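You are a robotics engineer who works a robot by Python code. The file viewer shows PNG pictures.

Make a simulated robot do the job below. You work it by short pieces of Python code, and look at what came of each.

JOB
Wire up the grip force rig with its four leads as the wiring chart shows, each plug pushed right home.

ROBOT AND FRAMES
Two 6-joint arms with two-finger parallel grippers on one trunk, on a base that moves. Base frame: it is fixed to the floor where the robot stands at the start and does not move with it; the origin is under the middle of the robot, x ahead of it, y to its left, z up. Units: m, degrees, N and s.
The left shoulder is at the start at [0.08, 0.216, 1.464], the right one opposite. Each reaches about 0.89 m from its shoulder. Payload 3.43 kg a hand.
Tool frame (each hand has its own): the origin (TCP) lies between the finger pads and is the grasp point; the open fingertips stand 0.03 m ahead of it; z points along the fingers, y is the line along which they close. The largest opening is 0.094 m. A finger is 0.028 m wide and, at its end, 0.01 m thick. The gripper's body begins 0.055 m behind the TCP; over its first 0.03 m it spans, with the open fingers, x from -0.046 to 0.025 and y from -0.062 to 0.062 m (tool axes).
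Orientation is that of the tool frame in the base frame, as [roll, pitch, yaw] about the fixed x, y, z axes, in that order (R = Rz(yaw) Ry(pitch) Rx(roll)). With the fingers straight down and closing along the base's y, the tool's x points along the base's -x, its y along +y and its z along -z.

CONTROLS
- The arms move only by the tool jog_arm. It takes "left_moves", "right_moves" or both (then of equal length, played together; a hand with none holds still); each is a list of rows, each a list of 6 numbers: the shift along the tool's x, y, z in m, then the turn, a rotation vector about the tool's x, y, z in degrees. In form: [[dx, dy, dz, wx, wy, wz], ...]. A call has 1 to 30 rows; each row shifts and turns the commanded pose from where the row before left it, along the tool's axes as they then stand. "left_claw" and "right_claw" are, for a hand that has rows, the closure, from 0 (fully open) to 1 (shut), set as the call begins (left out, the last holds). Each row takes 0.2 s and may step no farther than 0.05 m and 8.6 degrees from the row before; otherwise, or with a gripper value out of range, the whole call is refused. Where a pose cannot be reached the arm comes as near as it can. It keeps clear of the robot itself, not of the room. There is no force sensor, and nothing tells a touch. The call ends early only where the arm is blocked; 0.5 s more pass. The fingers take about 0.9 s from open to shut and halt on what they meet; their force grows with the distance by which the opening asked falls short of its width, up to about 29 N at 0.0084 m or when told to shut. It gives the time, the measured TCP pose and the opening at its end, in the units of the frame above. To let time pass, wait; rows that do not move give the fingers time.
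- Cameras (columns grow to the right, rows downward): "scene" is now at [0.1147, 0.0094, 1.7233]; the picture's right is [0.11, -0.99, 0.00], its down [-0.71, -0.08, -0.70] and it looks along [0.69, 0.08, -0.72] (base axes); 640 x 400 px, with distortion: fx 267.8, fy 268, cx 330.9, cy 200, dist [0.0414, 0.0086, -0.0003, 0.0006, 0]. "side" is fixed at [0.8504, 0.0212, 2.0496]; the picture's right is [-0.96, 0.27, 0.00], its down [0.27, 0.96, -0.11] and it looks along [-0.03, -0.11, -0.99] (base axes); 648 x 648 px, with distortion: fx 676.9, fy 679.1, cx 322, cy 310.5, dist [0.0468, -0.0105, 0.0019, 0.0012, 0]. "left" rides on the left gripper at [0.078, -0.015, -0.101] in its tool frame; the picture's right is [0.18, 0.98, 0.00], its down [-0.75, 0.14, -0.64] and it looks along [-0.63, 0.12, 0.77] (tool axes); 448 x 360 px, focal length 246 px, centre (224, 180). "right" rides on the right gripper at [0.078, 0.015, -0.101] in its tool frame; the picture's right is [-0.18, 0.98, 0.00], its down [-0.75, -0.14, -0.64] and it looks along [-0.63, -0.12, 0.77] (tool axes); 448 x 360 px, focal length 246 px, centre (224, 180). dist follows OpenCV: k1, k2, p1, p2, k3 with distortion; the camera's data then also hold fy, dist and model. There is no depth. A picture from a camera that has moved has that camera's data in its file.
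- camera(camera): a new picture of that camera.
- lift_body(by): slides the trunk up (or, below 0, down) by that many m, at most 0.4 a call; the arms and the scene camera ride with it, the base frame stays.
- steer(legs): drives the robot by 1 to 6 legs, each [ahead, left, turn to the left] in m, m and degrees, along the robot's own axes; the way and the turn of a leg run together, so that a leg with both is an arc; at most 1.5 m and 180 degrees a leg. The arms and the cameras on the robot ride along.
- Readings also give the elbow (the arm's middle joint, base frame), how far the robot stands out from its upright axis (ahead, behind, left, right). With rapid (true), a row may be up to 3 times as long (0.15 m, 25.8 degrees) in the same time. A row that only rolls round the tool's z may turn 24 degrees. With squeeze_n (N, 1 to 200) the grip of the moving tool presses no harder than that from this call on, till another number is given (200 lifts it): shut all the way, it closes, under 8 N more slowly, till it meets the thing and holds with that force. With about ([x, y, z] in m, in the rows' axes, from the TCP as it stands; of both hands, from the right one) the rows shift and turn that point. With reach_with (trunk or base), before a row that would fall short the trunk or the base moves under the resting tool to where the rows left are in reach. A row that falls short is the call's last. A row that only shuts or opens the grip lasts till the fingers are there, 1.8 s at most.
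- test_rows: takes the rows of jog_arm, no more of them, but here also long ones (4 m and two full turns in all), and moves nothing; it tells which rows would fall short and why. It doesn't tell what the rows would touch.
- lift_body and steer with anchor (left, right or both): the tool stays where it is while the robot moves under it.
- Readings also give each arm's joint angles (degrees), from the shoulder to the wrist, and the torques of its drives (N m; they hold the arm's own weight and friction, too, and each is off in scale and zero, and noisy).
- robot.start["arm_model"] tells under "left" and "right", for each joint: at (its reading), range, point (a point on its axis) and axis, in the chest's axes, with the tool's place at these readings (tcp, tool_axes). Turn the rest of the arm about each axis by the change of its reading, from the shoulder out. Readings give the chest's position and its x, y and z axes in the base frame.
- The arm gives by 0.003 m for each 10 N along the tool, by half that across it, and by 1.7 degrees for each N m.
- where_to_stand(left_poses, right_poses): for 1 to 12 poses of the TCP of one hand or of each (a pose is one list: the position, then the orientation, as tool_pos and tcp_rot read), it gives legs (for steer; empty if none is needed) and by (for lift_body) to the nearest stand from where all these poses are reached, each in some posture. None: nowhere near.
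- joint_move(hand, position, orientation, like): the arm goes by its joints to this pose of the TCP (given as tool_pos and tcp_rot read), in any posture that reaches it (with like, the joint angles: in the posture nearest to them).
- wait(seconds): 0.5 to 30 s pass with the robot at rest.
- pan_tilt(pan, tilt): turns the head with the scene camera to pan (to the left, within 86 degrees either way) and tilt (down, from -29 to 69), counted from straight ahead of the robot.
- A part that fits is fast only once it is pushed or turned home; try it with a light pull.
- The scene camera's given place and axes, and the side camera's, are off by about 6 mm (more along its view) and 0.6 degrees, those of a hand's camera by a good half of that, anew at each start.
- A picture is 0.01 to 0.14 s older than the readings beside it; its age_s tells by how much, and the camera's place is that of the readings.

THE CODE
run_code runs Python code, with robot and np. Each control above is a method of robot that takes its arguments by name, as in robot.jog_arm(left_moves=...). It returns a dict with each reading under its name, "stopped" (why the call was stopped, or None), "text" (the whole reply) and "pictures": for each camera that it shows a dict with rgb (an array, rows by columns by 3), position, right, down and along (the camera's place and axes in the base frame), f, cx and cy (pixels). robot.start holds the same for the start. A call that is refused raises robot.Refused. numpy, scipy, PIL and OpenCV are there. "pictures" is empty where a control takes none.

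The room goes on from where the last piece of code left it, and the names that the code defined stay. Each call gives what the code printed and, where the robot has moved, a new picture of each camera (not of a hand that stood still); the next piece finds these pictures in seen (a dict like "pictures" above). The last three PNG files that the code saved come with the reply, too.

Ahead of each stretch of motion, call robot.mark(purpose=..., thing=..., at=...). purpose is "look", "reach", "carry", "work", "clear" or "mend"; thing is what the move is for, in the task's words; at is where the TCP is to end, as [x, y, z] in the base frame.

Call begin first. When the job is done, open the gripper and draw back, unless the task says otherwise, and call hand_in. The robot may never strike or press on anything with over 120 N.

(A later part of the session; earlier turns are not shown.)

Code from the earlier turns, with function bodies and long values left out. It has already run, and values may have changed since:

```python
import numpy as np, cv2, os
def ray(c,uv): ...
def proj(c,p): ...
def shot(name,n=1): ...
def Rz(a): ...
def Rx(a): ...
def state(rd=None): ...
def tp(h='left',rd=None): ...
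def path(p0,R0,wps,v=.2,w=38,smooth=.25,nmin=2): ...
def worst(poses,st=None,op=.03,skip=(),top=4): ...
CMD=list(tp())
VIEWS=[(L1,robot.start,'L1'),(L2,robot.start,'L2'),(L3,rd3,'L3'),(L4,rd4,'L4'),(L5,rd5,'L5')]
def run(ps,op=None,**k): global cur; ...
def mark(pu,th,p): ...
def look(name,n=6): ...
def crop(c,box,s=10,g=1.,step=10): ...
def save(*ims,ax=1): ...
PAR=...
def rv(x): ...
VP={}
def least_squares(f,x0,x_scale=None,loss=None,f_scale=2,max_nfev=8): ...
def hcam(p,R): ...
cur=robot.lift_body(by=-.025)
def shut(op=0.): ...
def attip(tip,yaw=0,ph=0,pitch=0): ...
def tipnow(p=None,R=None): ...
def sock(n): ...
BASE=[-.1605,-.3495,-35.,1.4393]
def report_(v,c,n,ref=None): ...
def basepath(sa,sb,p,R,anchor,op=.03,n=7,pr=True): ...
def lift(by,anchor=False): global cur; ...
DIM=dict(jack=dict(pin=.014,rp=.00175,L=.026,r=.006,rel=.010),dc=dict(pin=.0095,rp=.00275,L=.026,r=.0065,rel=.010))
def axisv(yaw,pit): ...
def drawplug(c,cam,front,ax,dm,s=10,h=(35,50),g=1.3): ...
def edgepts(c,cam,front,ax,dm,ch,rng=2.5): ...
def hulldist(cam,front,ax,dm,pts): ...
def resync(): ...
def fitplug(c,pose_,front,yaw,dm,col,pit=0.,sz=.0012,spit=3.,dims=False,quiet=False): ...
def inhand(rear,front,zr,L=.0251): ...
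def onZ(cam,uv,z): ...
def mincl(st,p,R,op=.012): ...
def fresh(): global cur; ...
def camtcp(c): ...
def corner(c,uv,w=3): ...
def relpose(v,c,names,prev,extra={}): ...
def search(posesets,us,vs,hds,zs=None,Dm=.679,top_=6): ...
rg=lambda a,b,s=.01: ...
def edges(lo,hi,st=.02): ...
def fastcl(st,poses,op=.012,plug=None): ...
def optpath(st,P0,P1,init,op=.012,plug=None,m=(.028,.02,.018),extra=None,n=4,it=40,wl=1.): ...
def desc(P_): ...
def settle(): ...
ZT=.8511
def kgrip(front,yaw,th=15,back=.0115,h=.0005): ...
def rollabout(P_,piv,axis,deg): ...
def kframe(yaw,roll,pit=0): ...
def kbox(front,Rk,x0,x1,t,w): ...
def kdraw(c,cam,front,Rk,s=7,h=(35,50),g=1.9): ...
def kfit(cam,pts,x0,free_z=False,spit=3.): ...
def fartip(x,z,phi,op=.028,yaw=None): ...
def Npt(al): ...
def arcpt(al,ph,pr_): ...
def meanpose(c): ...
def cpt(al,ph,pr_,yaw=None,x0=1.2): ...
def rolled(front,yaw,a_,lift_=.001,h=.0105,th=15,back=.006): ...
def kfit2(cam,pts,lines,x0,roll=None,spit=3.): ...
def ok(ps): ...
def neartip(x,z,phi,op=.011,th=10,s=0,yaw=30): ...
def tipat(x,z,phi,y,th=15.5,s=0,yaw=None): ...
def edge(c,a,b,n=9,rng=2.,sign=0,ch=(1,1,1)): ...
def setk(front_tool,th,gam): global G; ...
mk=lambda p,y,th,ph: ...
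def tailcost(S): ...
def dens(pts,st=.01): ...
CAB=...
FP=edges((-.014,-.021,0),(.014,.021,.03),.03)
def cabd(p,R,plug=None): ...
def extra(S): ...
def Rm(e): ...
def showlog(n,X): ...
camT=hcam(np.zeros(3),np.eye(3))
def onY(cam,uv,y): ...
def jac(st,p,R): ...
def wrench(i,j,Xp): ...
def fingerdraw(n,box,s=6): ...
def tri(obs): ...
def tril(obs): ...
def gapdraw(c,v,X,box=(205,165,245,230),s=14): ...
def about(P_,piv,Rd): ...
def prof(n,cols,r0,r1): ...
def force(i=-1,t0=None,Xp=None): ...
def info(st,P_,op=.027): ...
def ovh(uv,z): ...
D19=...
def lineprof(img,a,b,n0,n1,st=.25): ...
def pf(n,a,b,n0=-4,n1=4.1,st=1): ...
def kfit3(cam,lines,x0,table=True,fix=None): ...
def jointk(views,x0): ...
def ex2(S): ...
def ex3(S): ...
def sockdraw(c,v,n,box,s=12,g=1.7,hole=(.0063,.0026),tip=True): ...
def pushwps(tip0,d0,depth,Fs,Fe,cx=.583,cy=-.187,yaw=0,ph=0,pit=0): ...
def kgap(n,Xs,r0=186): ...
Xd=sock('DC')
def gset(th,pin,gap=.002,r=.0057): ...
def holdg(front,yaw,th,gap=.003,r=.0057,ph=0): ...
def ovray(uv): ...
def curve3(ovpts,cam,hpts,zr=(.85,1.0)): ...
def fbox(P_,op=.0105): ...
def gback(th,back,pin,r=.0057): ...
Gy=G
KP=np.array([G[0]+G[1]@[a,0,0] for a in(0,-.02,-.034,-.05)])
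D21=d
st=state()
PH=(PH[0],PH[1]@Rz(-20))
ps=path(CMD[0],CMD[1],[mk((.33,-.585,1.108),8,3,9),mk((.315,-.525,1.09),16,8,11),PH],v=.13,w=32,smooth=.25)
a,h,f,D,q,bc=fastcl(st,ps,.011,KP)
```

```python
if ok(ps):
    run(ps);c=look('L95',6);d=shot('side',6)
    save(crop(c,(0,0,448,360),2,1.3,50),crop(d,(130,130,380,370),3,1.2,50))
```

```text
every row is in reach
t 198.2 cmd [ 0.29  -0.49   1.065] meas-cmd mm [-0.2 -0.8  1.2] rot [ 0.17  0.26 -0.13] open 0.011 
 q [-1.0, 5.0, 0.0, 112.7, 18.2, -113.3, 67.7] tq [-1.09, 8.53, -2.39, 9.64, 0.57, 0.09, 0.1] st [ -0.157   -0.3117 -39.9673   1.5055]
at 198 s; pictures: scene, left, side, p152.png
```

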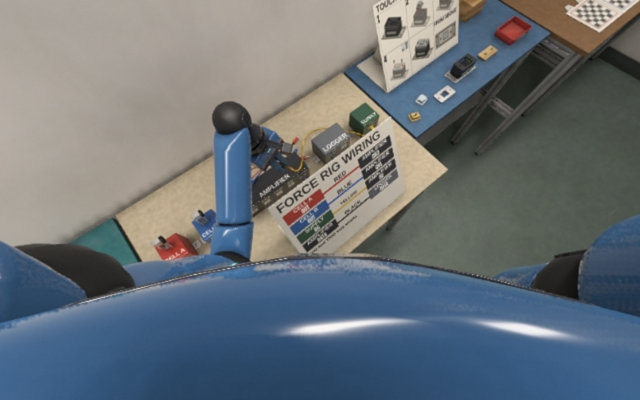

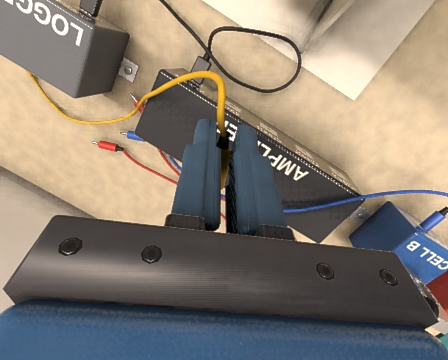

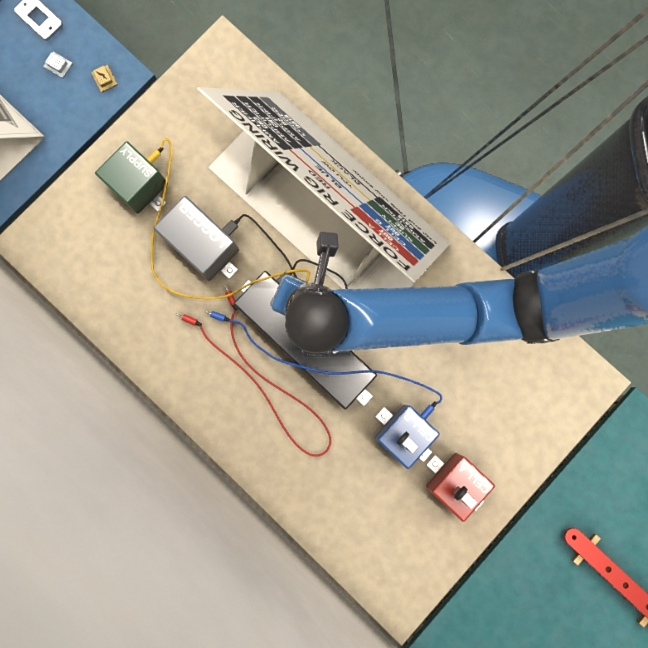

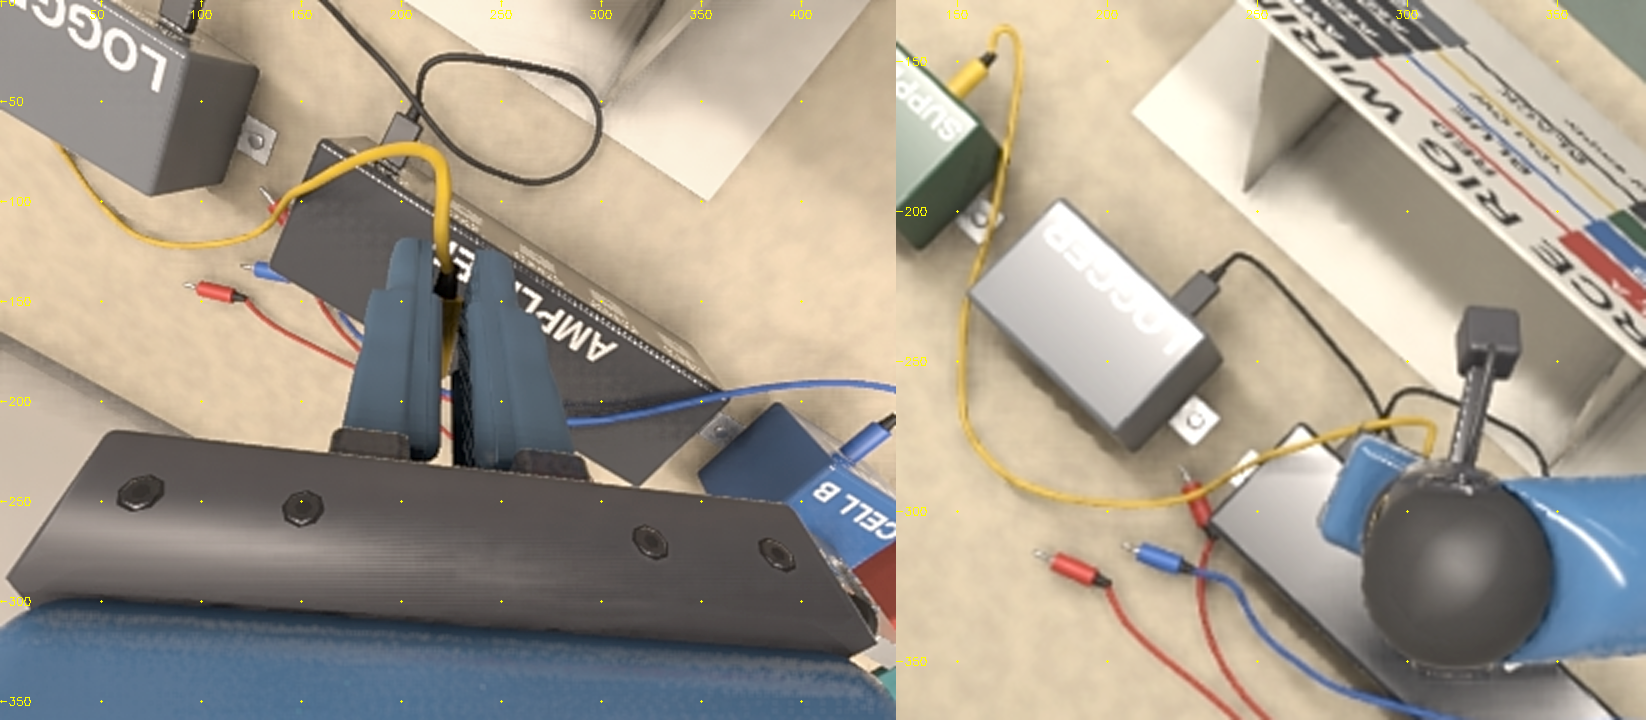

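```python
st=state();SD3=(*st[:3],1.445);PL=basepath(st,SD3,*CMD,False,op=.011)
Ppre=attip(Xd+[-.004,0,.0005],0,15.5,.5);Pap=attip(Xd+[-.007,.002,.016],0,15.5,5);print(desc(Pap),info(SD3,Pap,.011),'\n',info(SD3,Ppre,.011),fbox(attip(Xd+[.0085,0,0],0,15.5,.3)))
W_=optpath(SD3,PL,Pap,[mk((.272,-.497,.972),10,18,13)],op=.011,plug=KP,m=(.02,.02,.008),it=30,n=6);print([desc(w) for w in W_])
ps=path(*PL,W_+[Pap,Ppre],v=.08,w=25,smooth=.22)
a,h,f,D,q,bc=fastcl(SD3,ps,.011,KP);print(a.round(3),'\n',h.round(3),'\n',f.round(3),q[:,4].min(),bc.min());print([((tipnow(*p)-Xd)*1000).round(0).tolist() for p in ps])
```

```text
ride [ 0.29  -0.49   1.004] worst (0.018, 'fore', 'chart') Dmax 0.44 q6 -113 leg 0.028 rod 0.003
([0.257, -0.499, 0.935], 'yaw -0 th 19 ph 16') D 0.496 q [  -2.    3.  100.   25. -106.   45.] body 0.133 self True [(0.0186, 'finger', 'box'), (0.0208, 'fore', 'chart')] 
 D 0.497 q [  -3.    2.   99.   21. -101.   45.] body 0.128 self True [(0.0125, 'cam', 'gusset'), (0.014, 'finger', 'box')] 0.0018114361490512154
cost 0.0579 arm 0.018 hand 0.019 finger 0.007 D 0.496 q6 -113 body 0.129
[([0.256, -0.497, 0.957], 'yaw 13 th 24 ph 21')]
[0.019 0.021 0.024 0.027 0.029 0.027 0.024 0.02  0.018 0.017] 
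 [0.023 0.021 0.02  0.02  0.022 0.025 0.026 0.024 0.017 0.014] 
 [0.038 0.029 0.023 0.011 0.007 0.008 0.007 0.006 0.005 0.004] -111.88050429618872 0.12826935732387032
[[26.0, 23.0, 84.0], [19.0, 20.0, 74.0], [9.0, 15.0, 61.0], [0.0, 10.0, 49.0], [-7.0, 7.0, 37.0], [-8.0, 5.0, 29.0], [-7.0, 3.0, 22.0], [-6.0, 2.0, 13.0], [-5.0, 0.0, 4.0], [-4.0, 0.0, 0.0]]
at 198 s; pictures: none, as the robot has not moved
```

```python
mark('carry','yellow plug to AMP DC',Ppre[0])
lift(-.06);st=state();BASE[3]=st[3]
ps=path(CMD[0],CMD[1],W_+[Pap,Ppre],v=.08,w=25,smooth=.22)
a,h,f,D,q,bc=fastcl(st,ps,.011,KP);print(a.min(),h.min(),f.min())
if ok(ps) and np.abs(tp()[0]-CMD[0]).max()<.004:
    run(ps);c=look('L96',10);VD={n:(c_,v) for c_,v,n in VIEWS}
    save(crop(c,(0,0,448,360),2,1.3,50),crop(c,(195,120,250,220),7,1.7,5))
```

```text
lift None [-0.777, 0.063] [ -0.1562  -0.3127 -39.9673   1.4459] meas-cmd [-0.5 -2.9  3.9]
0.01661905000766363 0.013646503396320687 0.0038749143217062243
every row is in reach
t 202.5 cmd [ 0.2577 -0.5016  0.9171] meas-cmd mm [-0.2 -1.8  0.5] rot [0.2  0.33 0.01] open 0.011 
 q [-3.5, 1.8, 0.0, 99.2, 21.6, -100.9, 45.7] tq [-0.97, 8.0, -2.31, 10.52, 0.71, 0.09, 0.16] st [ -0.1562  -0.3127 -39.9673   1.4459]
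at 203 s; pictures: scene, right, left, side, p153.png
```

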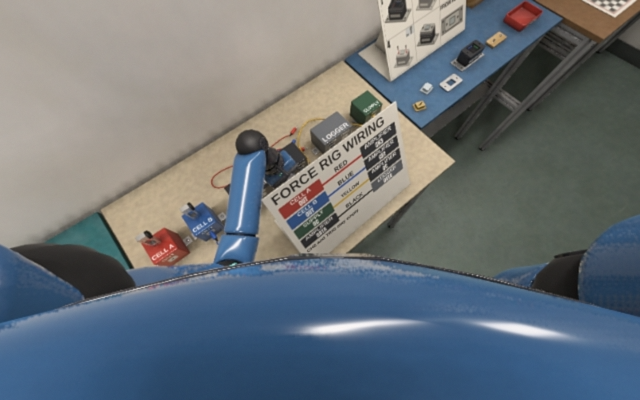

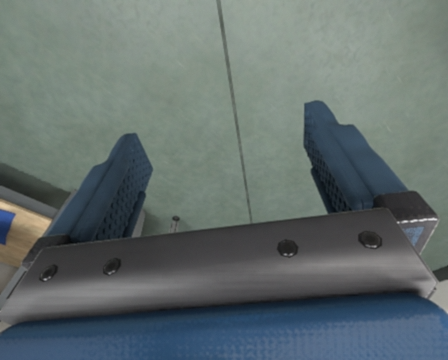

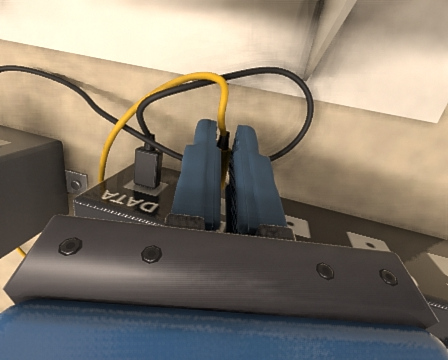

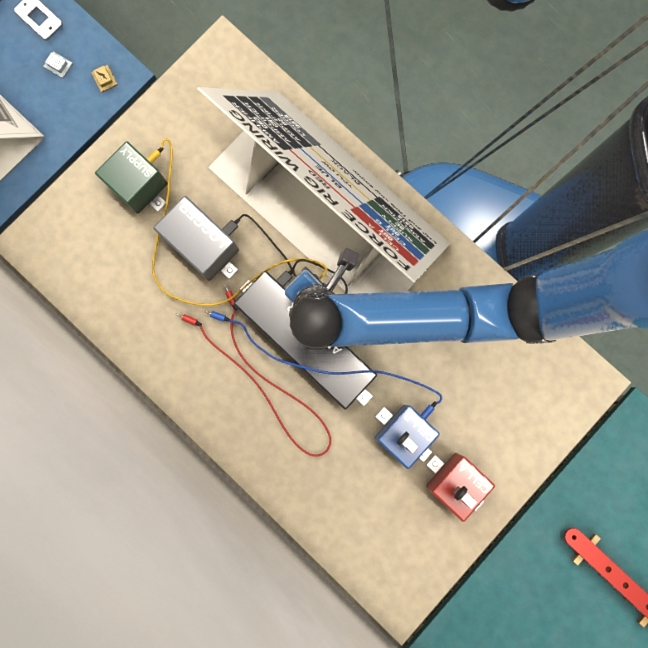

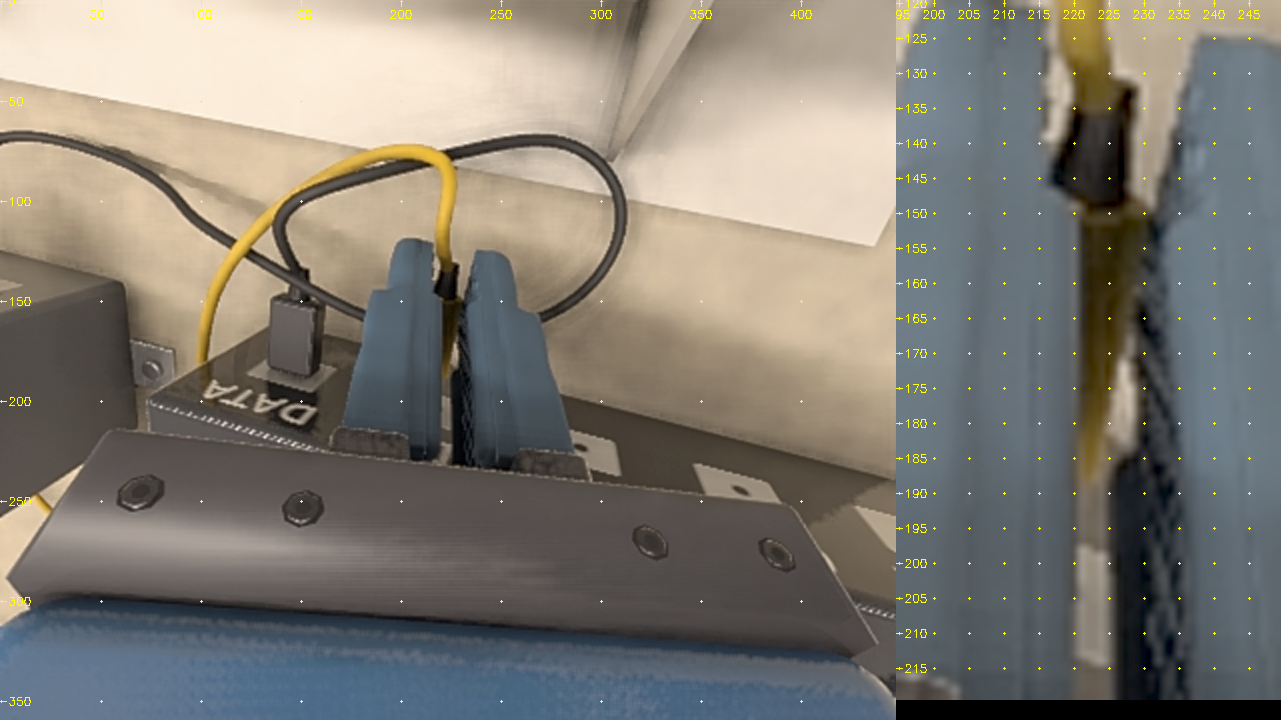

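```python
def plateobs(c,cam,n,boxes,rng=3.):
    "edge points of a socket plate inside the given pixel boxes: (corner a, corner b, pixel)"
    Xs=sock(n);Cn=[Xs+np.array([0,x*PAR['pw']/2,y*PAR['ph']/2]) for x,y in((1,1),(1,-1),(-1,-1),(-1,1))];g=c['rgb'].astype(np.float32).mean(2);m=proj(cam,Xs);out=[]
    for i in range(4):
        A_,B_=Cn[i],Cn[(i+1)%4];a,b=proj(cam,A_),proj(cam,B_);Ln=np.linalg.norm(b-a);t=(b-a)/Ln;nn=np.array([-t[1],t[0]]);nn*=np.sign(nn@(a-m))
        for s in np.arange(2.5,Ln-2.4,1.):
            p=a+s*t
            if not any(x0<=p[0]<=x1 and y0<=p[1]<=y1 for x0,y0,x1,y1 in boxes): continue
            ss=np.arange(-rng,rng+.01,.25);Q=p+ss[:,None]*nn;v=cv2.remap(g,Q[None,:,0].astype(np.float32),Q[None,:,1].astype(np.float32),cv2.INTER_CUBIC)[0];gr=-np.gradient(v);k=gr.argmax()
            if 1<k<len(ss)-2 and gr[k]>2:
                w=np.clip(gr[k-2:k+3],0,None);out.append((A_,B_,p+nn*(w@ss[k-2:k+3])/w.sum()))
    return out
def edgepose(v,c,spec,holes={},sp=.0012,draw=True):
    p0,R0=meanpose(c);P_=(p0,R0)
    for it,rng in enumerate((4.5,2.5,2)):
        cam=hcam(*P_);obs=sum([plateobs(c,cam,n,b,rng) for n,b in spec.items()],[])
        def f(x):
            cam=hcam(p0+x[:3],rv(x[3:])@R0);r=[]
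            A_=proj(cam,np.array([o[0] for o in obs]));B_=proj(cam,np.array([o[1] for o in obs]));Q=np.array([o[2] for o in obs]);t=(B_-A_)/np.linalg.norm(B_-A_,axis=1)[:,None]
            r=list((t[:,0]*(Q-A_)[:,1]-t[:,1]*(Q-A_)[:,0])/.5)
            for n,uv in holes.items(): r+=list((proj(cam,sock(n))-uv)/.4)
            return np.r_[r,x[:3]/sp,x[3:]/np.radians(.2)]
        o=least_squares(f,np.zeros(6),loss='soft_l1',x_scale=[1e-3]*3+[3e-3]*3);P_=(p0+o.x[:3],rv(o.x[3:])@R0)
    VP[v]=P_;C=np.linalg.inv(o.jac.T@o.jac);print(v,'n',len(obs),'d mm',(o.x[:3]*1e3).round(2),'sd',(np.sqrt(np.diag(C))[:3]*1e3).round(2),'deg',np.degrees(o.x[3:]).round(2),'rms %.2f'%(f(o.x)[:len(obs)].std()*.5))
    if draw:
        im=crop(c,(100,150,448,290),4,1.4,20);cam=hcam(*P_)
        for n in spec:
            Q=[sock(n)+np.array([0,x*PAR['pw']/2,y*PAR['ph']/2]) for x,y in((1,1),(1,-1),(-1,-1),(-1,1))];cv2.polylines(im,[np.round((proj(cam,np.array(Q))-[100,150]+.5)*4).astype(np.int32)],True,(0,255,255),1)
        for o_ in obs: cv2.circle(im,tuple(map(int,(o_[2]-[100,150]+.5)*4)),1,(255,0,0),-1)
        save(im)
edgepose('L96',c,{'DATA':[(115,165,132,195),(132,186,170,200),(161,175,170,200)],'DC':[(221.5,190,224.5,220)],'CH3':[(288,205,320,240)],'CH2':[(340,225,395,245)]});report_('L96',c,'DC')
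```

```text
L96 n 164 d mm [-0.76 -1.5   0.71] sd [0.11 0.19 0.16] deg [ 0.22 -0.08  0.01] rms 0.21
tip-socket mm [-5.25 -2.18  1.81]  cmd tip-socket [-4.   0.   0.5]
at 203 s; pictures: p154.png
```

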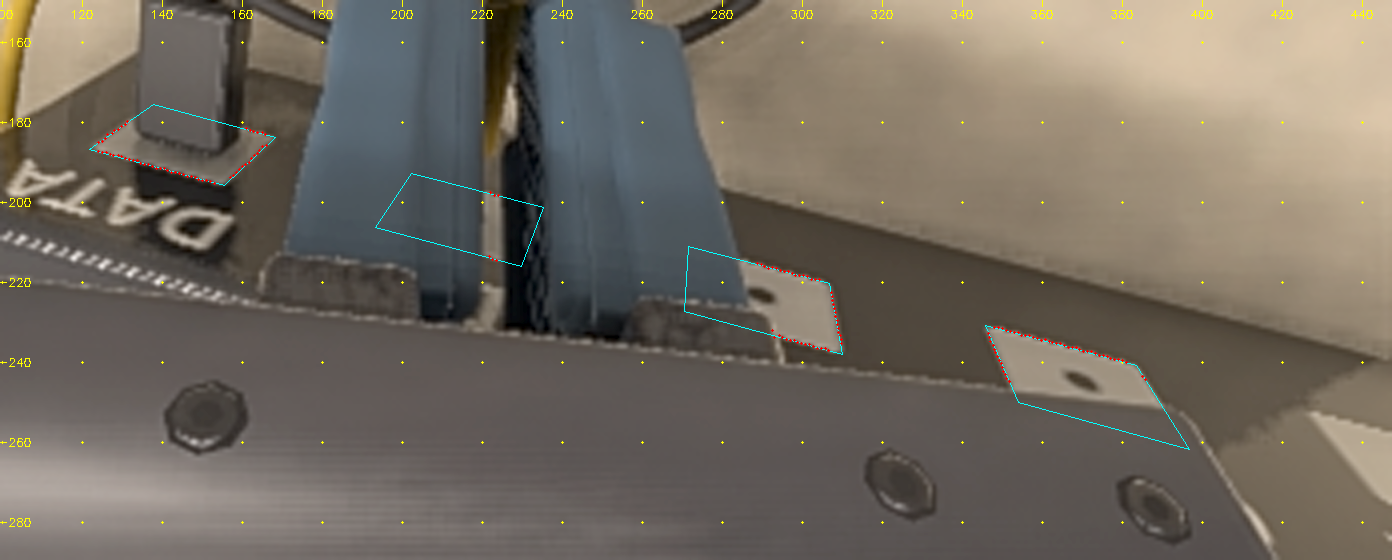

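```python
T0=np.array(cur['left_joint torques']);tip0=tipnow()+[0,.0021,-.0017]
wps,at=pushwps(tip0,.0052,.008,6,18,cx=.55,cy=-.15,ph=15.5,pit=0)
wps=[at(.002,0)]+wps
ps=path(CMD[0],CMD[1],wps,v=.014,w=5,smooth=.12);worst(ps,op=.011)
mark('work','yellow plug into AMP DC',wps[3][0])
SPD={'DATA':[(115,155,131,188),(132,175,170,192),(161,165,172,192)],'CH3':[(288,195,320,232)],'CH2':[(340,210,395,243)]}
if ok(ps):
    run(ps);force(-1,T0,Xd+[-.01,0,0])
    c=look('L97',10);VD={n:(c_,v) for c_,v,n in VIEWS};edgepose('L97',c,SPD);report_('L97',c,'DC')
    save(crop(VD['L96'][0],(200,120,245,220),7,1.9,5),crop(c,(200,120,245,220),7,1.9,5))
```

```text
n 10 Dmax 0.507 qmin [  -3.    1.   97.   20. -100.   43.] qmax [ -2.   3. 100.  21. -99.  45.]
   [('finger', 'box', -0.006, 9), ('cam', 'gusset', 0.0126, 0), ('fore', 'chart', 0.0171, 0), ('body', 'box', 0.0194, 2)]
every row is in reach
t 204.7 cmd [ 0.2801 -0.5024  0.9147] meas-cmd mm [-8.9  1.5  1.7] rot [ 0.66  1.42 -0.32] open 0.011 
 q [-1.9, 3.5, 0.0, 97.0, 20.9, -100.9, 44.0] tq [4.24, 14.16, -2.98, 13.28, -1.52, 2.41, 0.13] st [ -0.1611  -0.3111 -39.973    1.4448]
force N [15.1  1.3  2.1] res [ 0.21 -0.47  0.03  0.09  0.02 -0.03]
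L97 n 188 d mm [-2.72 -1.45  1.03] sd [0.1  0.17 0.15] deg [ 0.15 -0.2   0.04] rms 0.17
tip-socket mm [8.33 0.13 0.76]  cmd tip-socket [19.1 -0.6 -1.2]
at 205 s; pictures: scene, left, side, p155.png, p156.png
```

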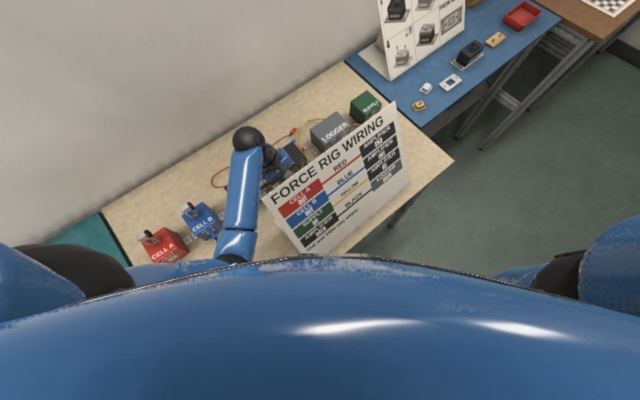

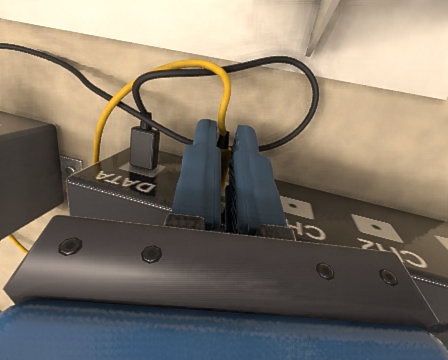

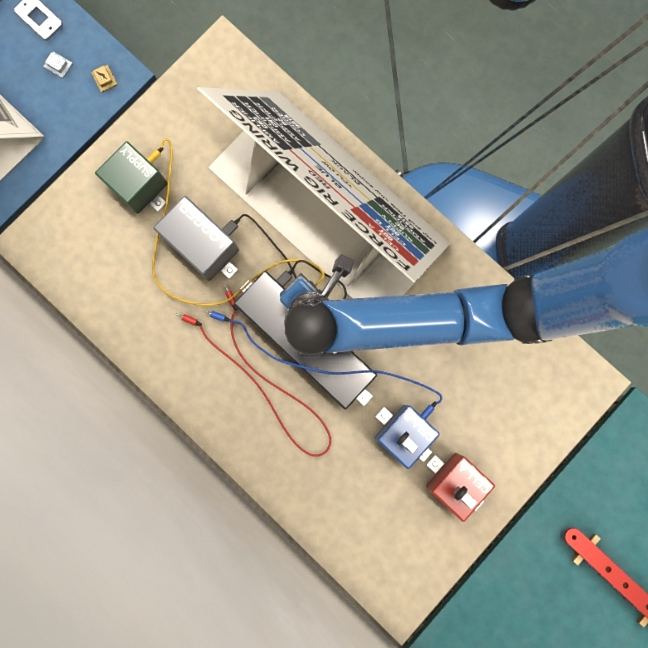

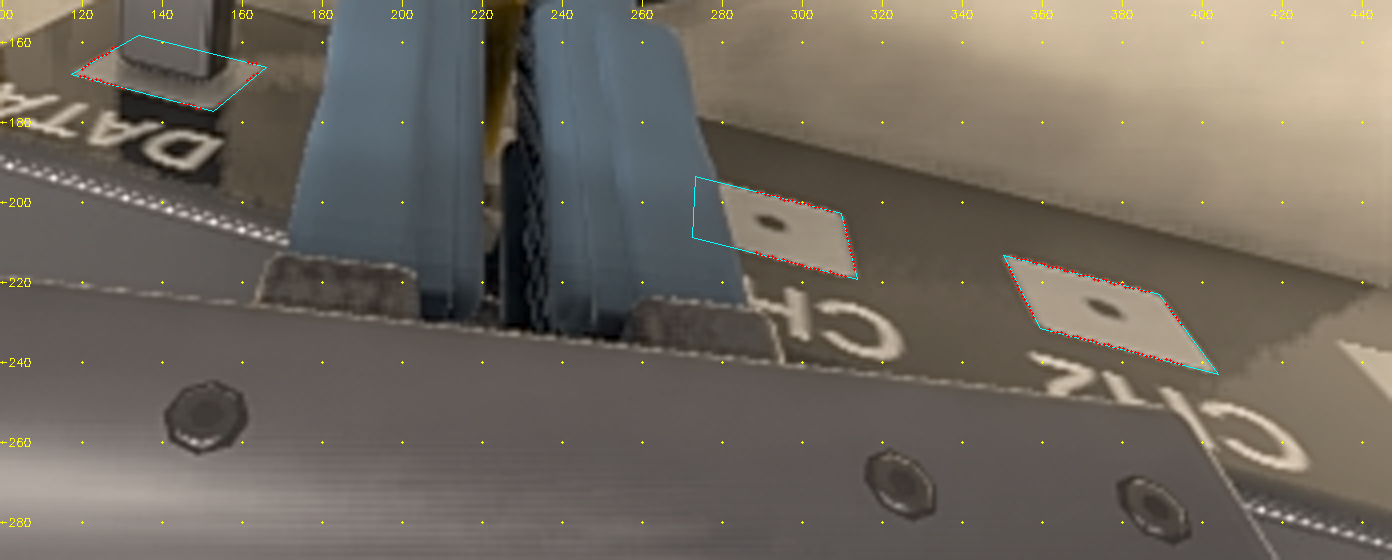

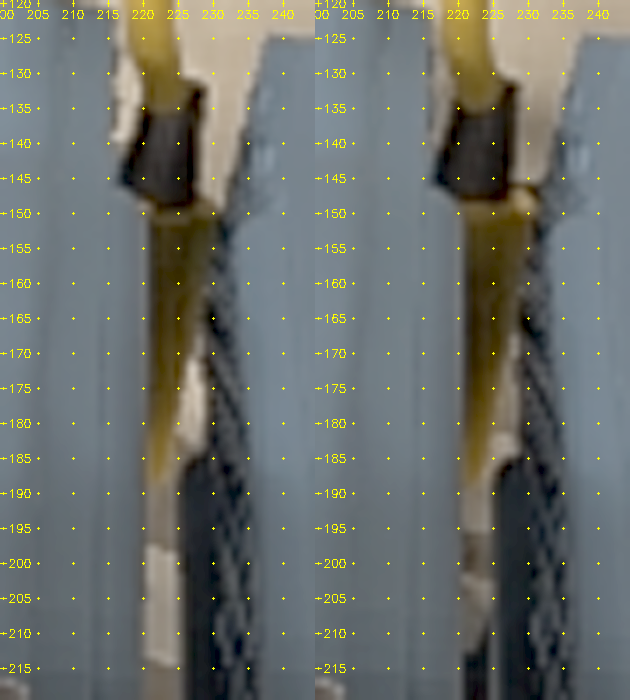

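```python
Pp_=at(.0137,25);Pl_=attip(tip0+[.0108,.0004,.0005],0,15.5,0)
ps=path(CMD[0],CMD[1],[Pp_],v=.014,w=5,smooth=.1)+[Pp_]+path(*Pp_,[Pl_],v=.03,w=6,smooth=.12)
if ok(ps):
    run(ps);force(-1,T0,Xd+[-.01,0,0])
    c=look('L98',10);VD={n:(c_,v) for c_,v,n in VIEWS};edgepose('L98',c,SPD,draw=False);report_('L98',c,'DC')
    save(crop(VD['L97'][0],(200,120,245,220),7,1.9,5),crop(c,(200,120,245,220),7,1.9,5))
```

```text
every row is in reach
t 206.6 cmd [ 0.2683 -0.4991  0.9157] meas-cmd mm [ 2.7 -1.4  0.7] rot [ 0.21 -0.5   0.25] open 0.011 
 q [-2.3, 2.4, 0.0, 98.7, 20.7, -100.2, 44.3] tq [-3.04, 6.96, -2.35, 10.17, 2.31, -0.95, 0.08] st [ -0.1544  -0.3134 -39.9503   1.4454]
force N [-7.3 -0.5  3.7] res [ 0.31  0.36 -0.59  0.14 -0.01 -0.03]
L98 n 179 d mm [ 0.64 -1.73 -0.2 ] sd [0.1  0.17 0.16] deg [ 0.12 -0.08  0.05] rms 0.21
tip-socket mm [10.14  0.21  1.01]  cmd tip-socket [ 6.8  2.5 -0.7]
at 207 s; pictures: scene, right, side, p157.png
```

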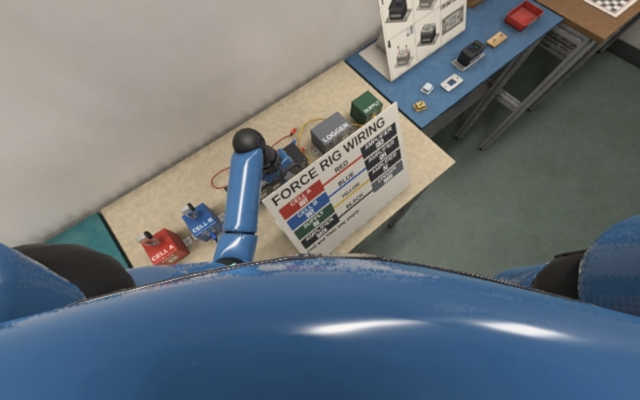

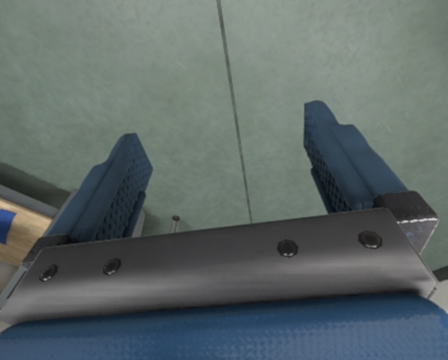

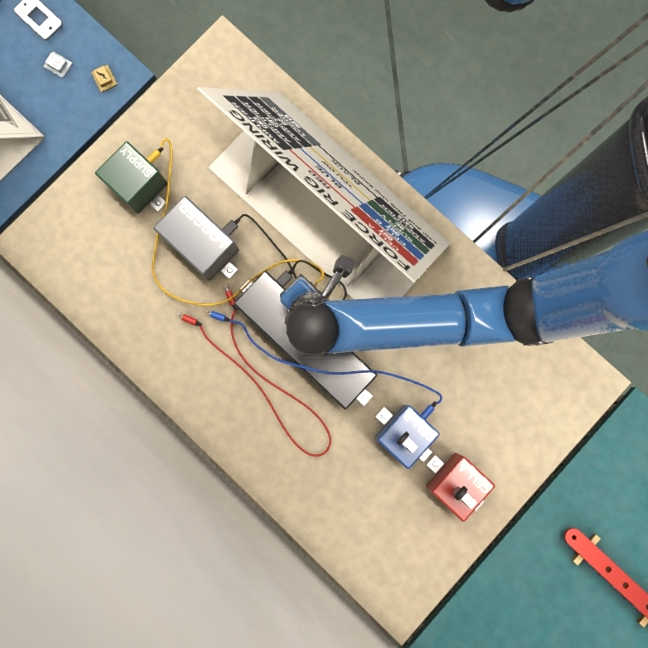

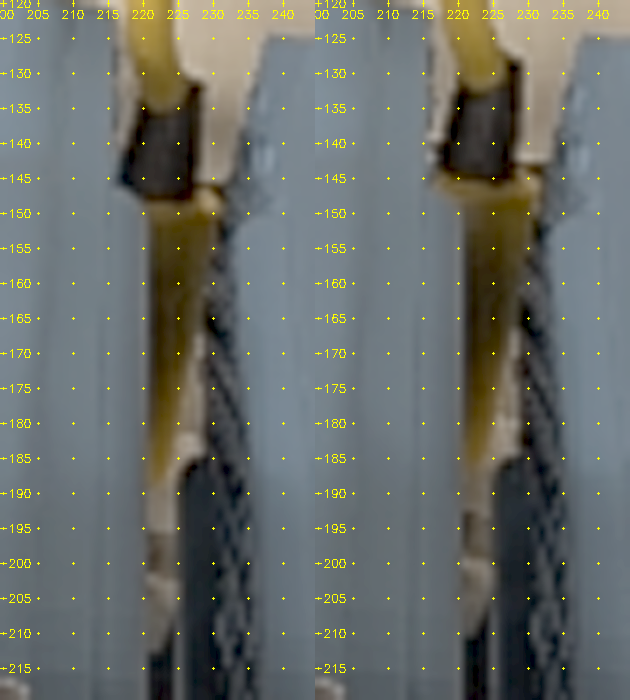

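```python
mark('clear','yellow plug in AMP DC',CMD[0])
shut(.022)
c=look('L99',10);d=shot('side',12);D22=d;st=state();print(st)
save(crop(c,(195,120,250,220),8,1.7,5),crop(d,(165,270,265,350),10,1.3,10))
X1=sock('CH1');X3=sock('CH3')
for th_ in(0,4,8,12):
    gback(th_,.009+.0004*th_,.014)
    for ph_ in(-6,0,6,12):
        print(th_,ph_,info(st,attip(X1+[-.004,0,0],0,ph_,0),.011),'%.1f'%(fbox(attip(X1+[.0135,0,0],0,ph_,.5))*1e3))
G=Gy
```

```text
t 208.3 cmd [ 0.2683 -0.4991  0.9157] meas-cmd mm [-1.7 -0.5  3.1] rot [-0.04  0.12  0.22] open 0.0215 
 q [-2.1, 2.4, 0.0, 98.6, 21.3, -100.7, 44.4] tq [-0.17, 8.66, -2.19, 9.96, 0.72, -0.07, 0.11] st [ -0.1591  -0.3112 -39.9673   1.446 ]
(np.float64(-0.1590822192539166), np.float64(-0.3111675065937424), np.float64(-39.96731810641144), np.float64(1.446))
0 -6 D 0.430 q [  -1.  -12.  115.   -5. -107.   40.] body 0.127 self True [(0.0048, 'cam', 'chart'), (0.0145, 'fore', 'chart')] 8.9
0 0 D 0.419 q [   3.  -14.  117.    0. -103.   37.] body 0.123 self True [(0.0035, 'cam', 'chart'), (0.0267, 'finger', 'box')] 8.9
0 6 D 0.412 q [  7. -17. 119.   5. -99.  34.] body 0.117 self True [(0.0106, 'cam', 'chart'), (0.0267, 'finger', 'box')] 8.9
0 12 D 0.408 q [ 12. -19. 120.  11. -95.  30.] body 0.109 self True [(0.0262, 'cam', 'chart'), (0.0267, 'finger', 'box')] 8.9
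4 -6 D 0.437 q [   1.  -10.  113.   -2. -110.   39.] body 0.125 self True [(0.0097, 'cam', 'chart'), (0.0226, 'fore', 'chart')] 7.4
4 0 D 0.427 q [   4.  -12.  116.    2. -106.   36.] body 0.122 self True [(0.0084, 'cam', 'chart'), (0.0253, 'finger', 'box')] 7.5
4 6 D 0.419 q [   9.  -15.  117.    7. -103.   33.] body 0.117 self True [(0.0136, 'cam', 'chart'), (0.0252, 'finger', 'box')] 7.4
4 12 D 0.415 q [  13.  -16.  118.   13. -100.   29.] body 0.110 self True [(0.0252, 'finger', 'box'), (0.0294, 'cam', 'chart')] 7.4
8 -6 D 0.446 q [   2.   -8.  111.    0. -113.   38.] body 0.125 self False [(0.0154, 'cam', 'chart'), (0.0236, 'finger', 'box')] 5.7
8 0 D 0.435 q [   6.  -10.  114.    5. -110.   35.] body 0.123 self True [(0.0142, 'cam', 'chart'), (0.0237, 'finger', 'box')] 6.1
8 6 D 0.428 q [  10.  -12.  115.   10. -107.   32.] body 0.118 self True [(0.018, 'cam', 'chart'), (0.0236, 'finger', 'box')] 5.7
8 12 D 0.424 q [  15.  -14.  116.   15. -104.   28.] body 0.112 self True [(0.0232, 'finger', 'box'), (0.0331, 'cam', 'chart')] 5.8
12 -6 D 0.455 q [   4.   -6.  109.    3. -116.   37.] body 0.125 self False [(0.0215, 'finger', 'box'), (0.0219, 'cam', 'chart')] 4.0
12 0 D 0.445 q [   8.   -8.  112.    7. -113.   34.] body 0.123 self False [(0.0207, 'cam', 'chart'), (0.0221, 'finger', 'box')] 4.6
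12 6 D 0.438 q [  12.  -10.  113.   12. -110.   31.] body 0.120 self True [(0.0216, 'finger', 'box'), (0.0236, 'cam', 'chart')] 4.0
12 12 D 0.434 q [  16.  -12.  114.   16. -108.   27.] body 0.115 self True [(0.021, 'finger', 'box'), (0.0331, 'body', 'box')] 4.2
at 208 s; pictures: scene, left, side, p158.png
```

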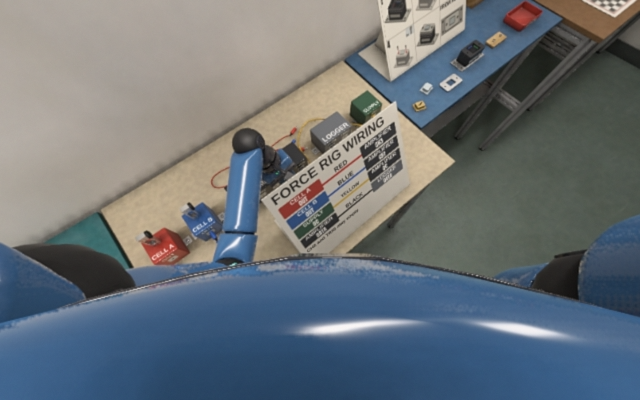

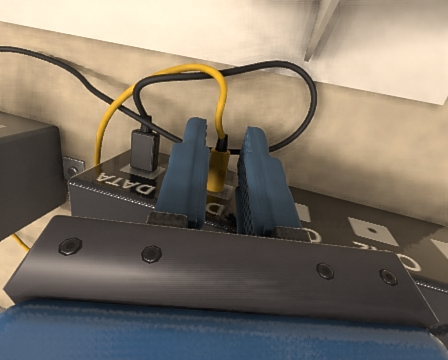

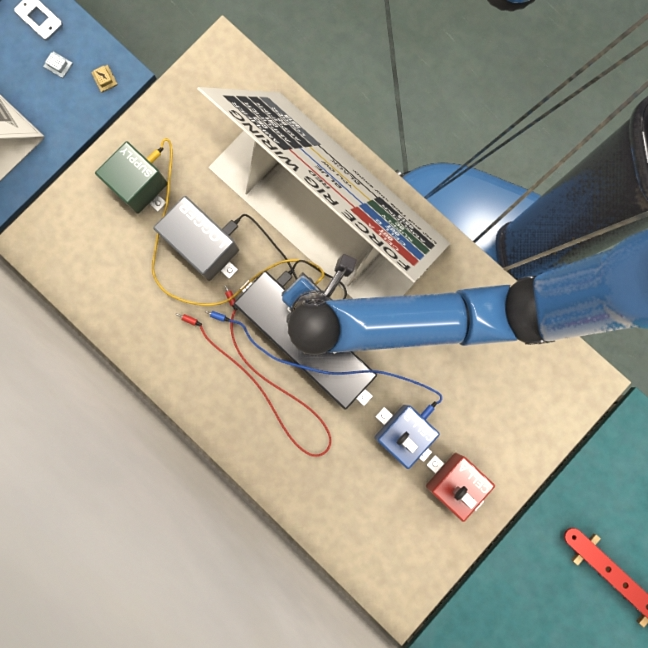

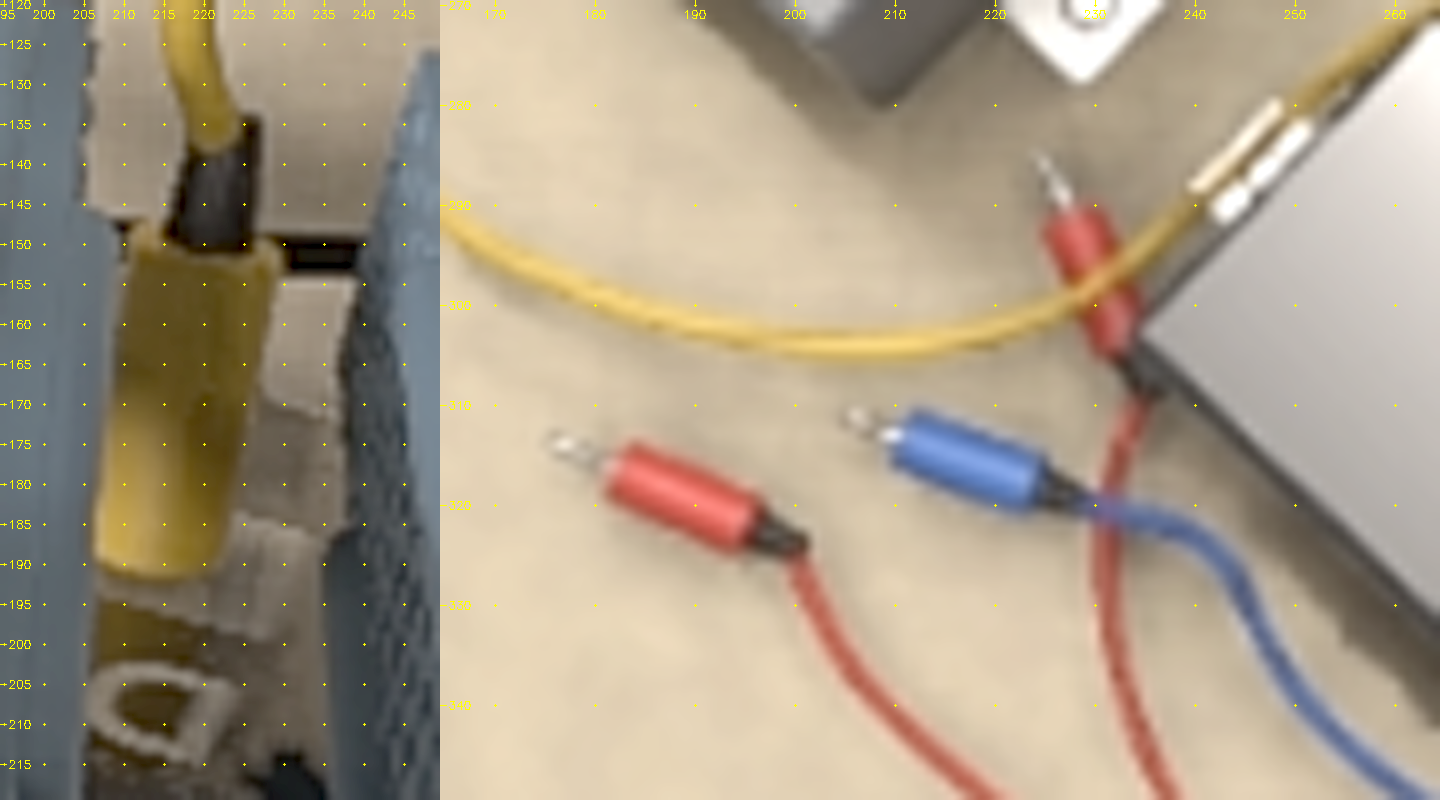

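```python
def onX(cam,uv,x):
    o,d_=ray(cam,uv);return o+d_*(x-o[0])/d_[0]
for uv in[(170,115),(161,138),(149,139),(140,164)]: print('L',((onX(camT,uv,.011)+[0,.02175,0])*1e3).round(1))
for uv in[(282,135),(290,158),(301,163),(310,187),(316,196),(329,226)]: print('R',((onX(camT,uv,.011)-[0,.02175,0])*1e3).round(1))
fb=ovh((210.6,313.2),ZT+.0057);rb=ovh((224,318),ZT+.0057);ywb=np.degrees(np.arctan2(*(fb-rb)[1::-1]));print(fb,ywb,[ovh(uv,.928).round(4) for uv in[(234.3,303),(260,326.5)]])
def kg2(front,yaw,th,ph,back,h,op):
    P_=kgrip(front,yaw,th,back,h);Rd=Rz(yaw)@Rx(-ph)@Rz(-yaw);P_=about(P_,np.array([front[0],front[1],ZT+.0057]),Rd)
    low=min((P_[0]+P_[1]@[-.014,sg*y_,.03])[2] for sg in(1,-1) for y_ in(op/2,op/2+.008));return P_[0]+[0,0,ZT+h-low],P_[1]
for ph_ in(0,3,5):
    Pb2=kg2(fb,ywb,10,ph_,.0115,.0003,.02);print(ph_,info(st,Pb2,.02),Pb2[1].T@(fb-Pb2[0]))
Pb2=kg2(fb,ywb,10,2,.0115,.0003,.02);Pba=(Pb2[0]+[.002,0,.028],Pb2[1])
P1_=mk((.266,-.493,.945),0,20,17);print(info(st,P1_,.022),info(st,Pba,.02))
CABo=CAB
W_=optpath(st,P1_,Pba,[mk((.285,-.485,.985),-8,20,16),mk((.37,-.50,1.0),-30,16,12),mk((.43,-.56,.985),-55,12,6)],op=.022,m=(.018,.02,.014),extra=lambda S:600*sum(max(0,.025-cabd(p,R,plug=FP))**2 for p,R in S),it=50)
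for w in W_: print(desc(w))
ps=path(CMD[0],CMD[1],[P1_]+W_+[Pba],v=.13,w=34,smooth=.22)
a,h,f,D,q,bc=fastcl(st,ps,.022);print(a.round(3),'\n',h.round(3),'\n',f.round(3),q[:,4].min(),bc.min(),D.max());worst(ps,op=.022)
```

```text
L [ 11.  -10.4  32.8]
L [ 11.  -10.6   7.2]
L [ 11.  -15.8   4.7]
L [ 11.  -15.  -15.2]
R [11.  12.2 31.1]
R [11.  11.9  7.2]
R [11.  17.1  4.1]
R [ 11.   16.6 -14.5]
R [ 11.   17.7 -20.2]
R [ 11.   17.8 -36.8]
[ 0.4093 -0.6151  0.8568] -66.60535741485498 [array([ 0.3681, -0.5842,  0.928 ]), array([ 0.3672, -0.5255,  0.928 ])]
0 D 0.676 q [ -9.  44.  30.  -3. -83. -17.] body 0.277 self True [(0.0033, 'finger', 'box'), (0.0114, 'body', 'box')] [-0.0244  0.      0.0227]
3 D 0.679 q [ -8.  46.  26.  -0. -82. -19.] body 0.286 self True [(0.0033, 'finger', 'box'), (0.0146, 'body', 'box')] [-0.0245  0.      0.0236]
5 D 0.681 q [ -7.  48.  23.   1. -81. -20.] body 0.294 self True [(0.0033, 'finger', 'box'), (0.0173, 'body', 'box')] [-0.0247  0.0001  0.0242]
D 0.495 q [   1.    4.  100.   27. -108.   44.] body 0.137 self True [(0.0125, 'finger', 'box'), (0.0279, 'fore', 'chart')] D 0.665 q [ -8.  41.  40.  -1. -91. -19.] body 0.269 self True [(0.0053, 'finger', 'box'), (0.0373, 'body', 'box')]
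cost 0.1504 arm 0.017 hand 0.023 finger 0.006 D 0.665 q6 -109 body 0.137
([0.277, -0.518, 0.985], 'yaw -13 th 12 ph 23')
([0.354, -0.54, 0.984], 'yaw -31 th 5 ph 21')
([0.418, -0.563, 0.957], 'yaw -49 th 4 ph 13')
[0.023 0.025 0.023 0.02  0.021 0.025 0.028 0.028 0.023 0.017 0.018 0.019 0.024 0.034 0.039] 
 [0.026 0.032 0.028 0.026 0.039 0.061 0.084 0.088 0.091 0.093 0.087 0.073 0.059 0.043 0.037] 
 [0.006 0.011 0.014 0.012 0.018 0.018 0.018 0.015 0.013 0.012 0.011 0.009 0.006 0.004 0.003] -109.22765165774044 0.132439468270584 0.6649404741541464
n 15 Dmax 0.665 qmin [  -8.    3.   40.   -1. -109.  -19.] qmax [  2.  41. 103.  27. -91.  44.]
   [('finger', 'box', 0.0042, 13), ('upper', 'chart', 0.0169, 9), ('fore', 'chart', 0.0199, 3), ('body', 'box', 0.0256, 0)]
at 208 s; pictures: none, as the robot has not moved
```

```python
mark('reach','second blue plug',Pb2[0])
if ok(ps):
    run(ps)
    c=look('L100',8);mp=meanpose(c)
    r=fitplug(c,mp,fb,ywb,DIM['jack'],'blue',sz=.0001,spit=.05);r2_=fitplug(c,mp,fb,ywb,DIM['jack'],'blue',sz=.0004,spit=10)
    save(crop(c,(0,0,448,360),2,1.3,50),drawplug(c,hcam(*mp),r[0],axisv(r[1],r[2]),DIM['jack'],s=7));print((mp[0]-CMD[0])*1e3)
```

```text
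every row is in reach
t 211.7 cmd [ 0.4042 -0.5963  0.912 ] meas-cmd mm [ 0.6 -1.1  0.3] rot [ 0.26  0.18 -0.13] open 0.0215 
 q [-8.2, 41.2, 0.0, 40.3, -1.2, -91.9, -18.6] tq [-0.3, 15.61, -2.66, 9.27, 0.35, -0.29, 0.15] st [ -0.1575  -0.3109 -39.9617   1.4465]
front [ 0.41   -0.6129  0.8571] yaw,pitch [-66.08   0.  ] L,r [25.1   5.61] sd z 0.10 pitch 0.05 n 103 rms 0.34
front [ 0.4098 -0.6122  0.8572] yaw,pitch [-65.66   8.07] L,r [25.16  5.57] sd z 0.40 pitch 2.44 n 102 rms 0.29
[0.9863 0.197  0.545 ]
at 212 s; pictures: scene, left, side, p159.png
```

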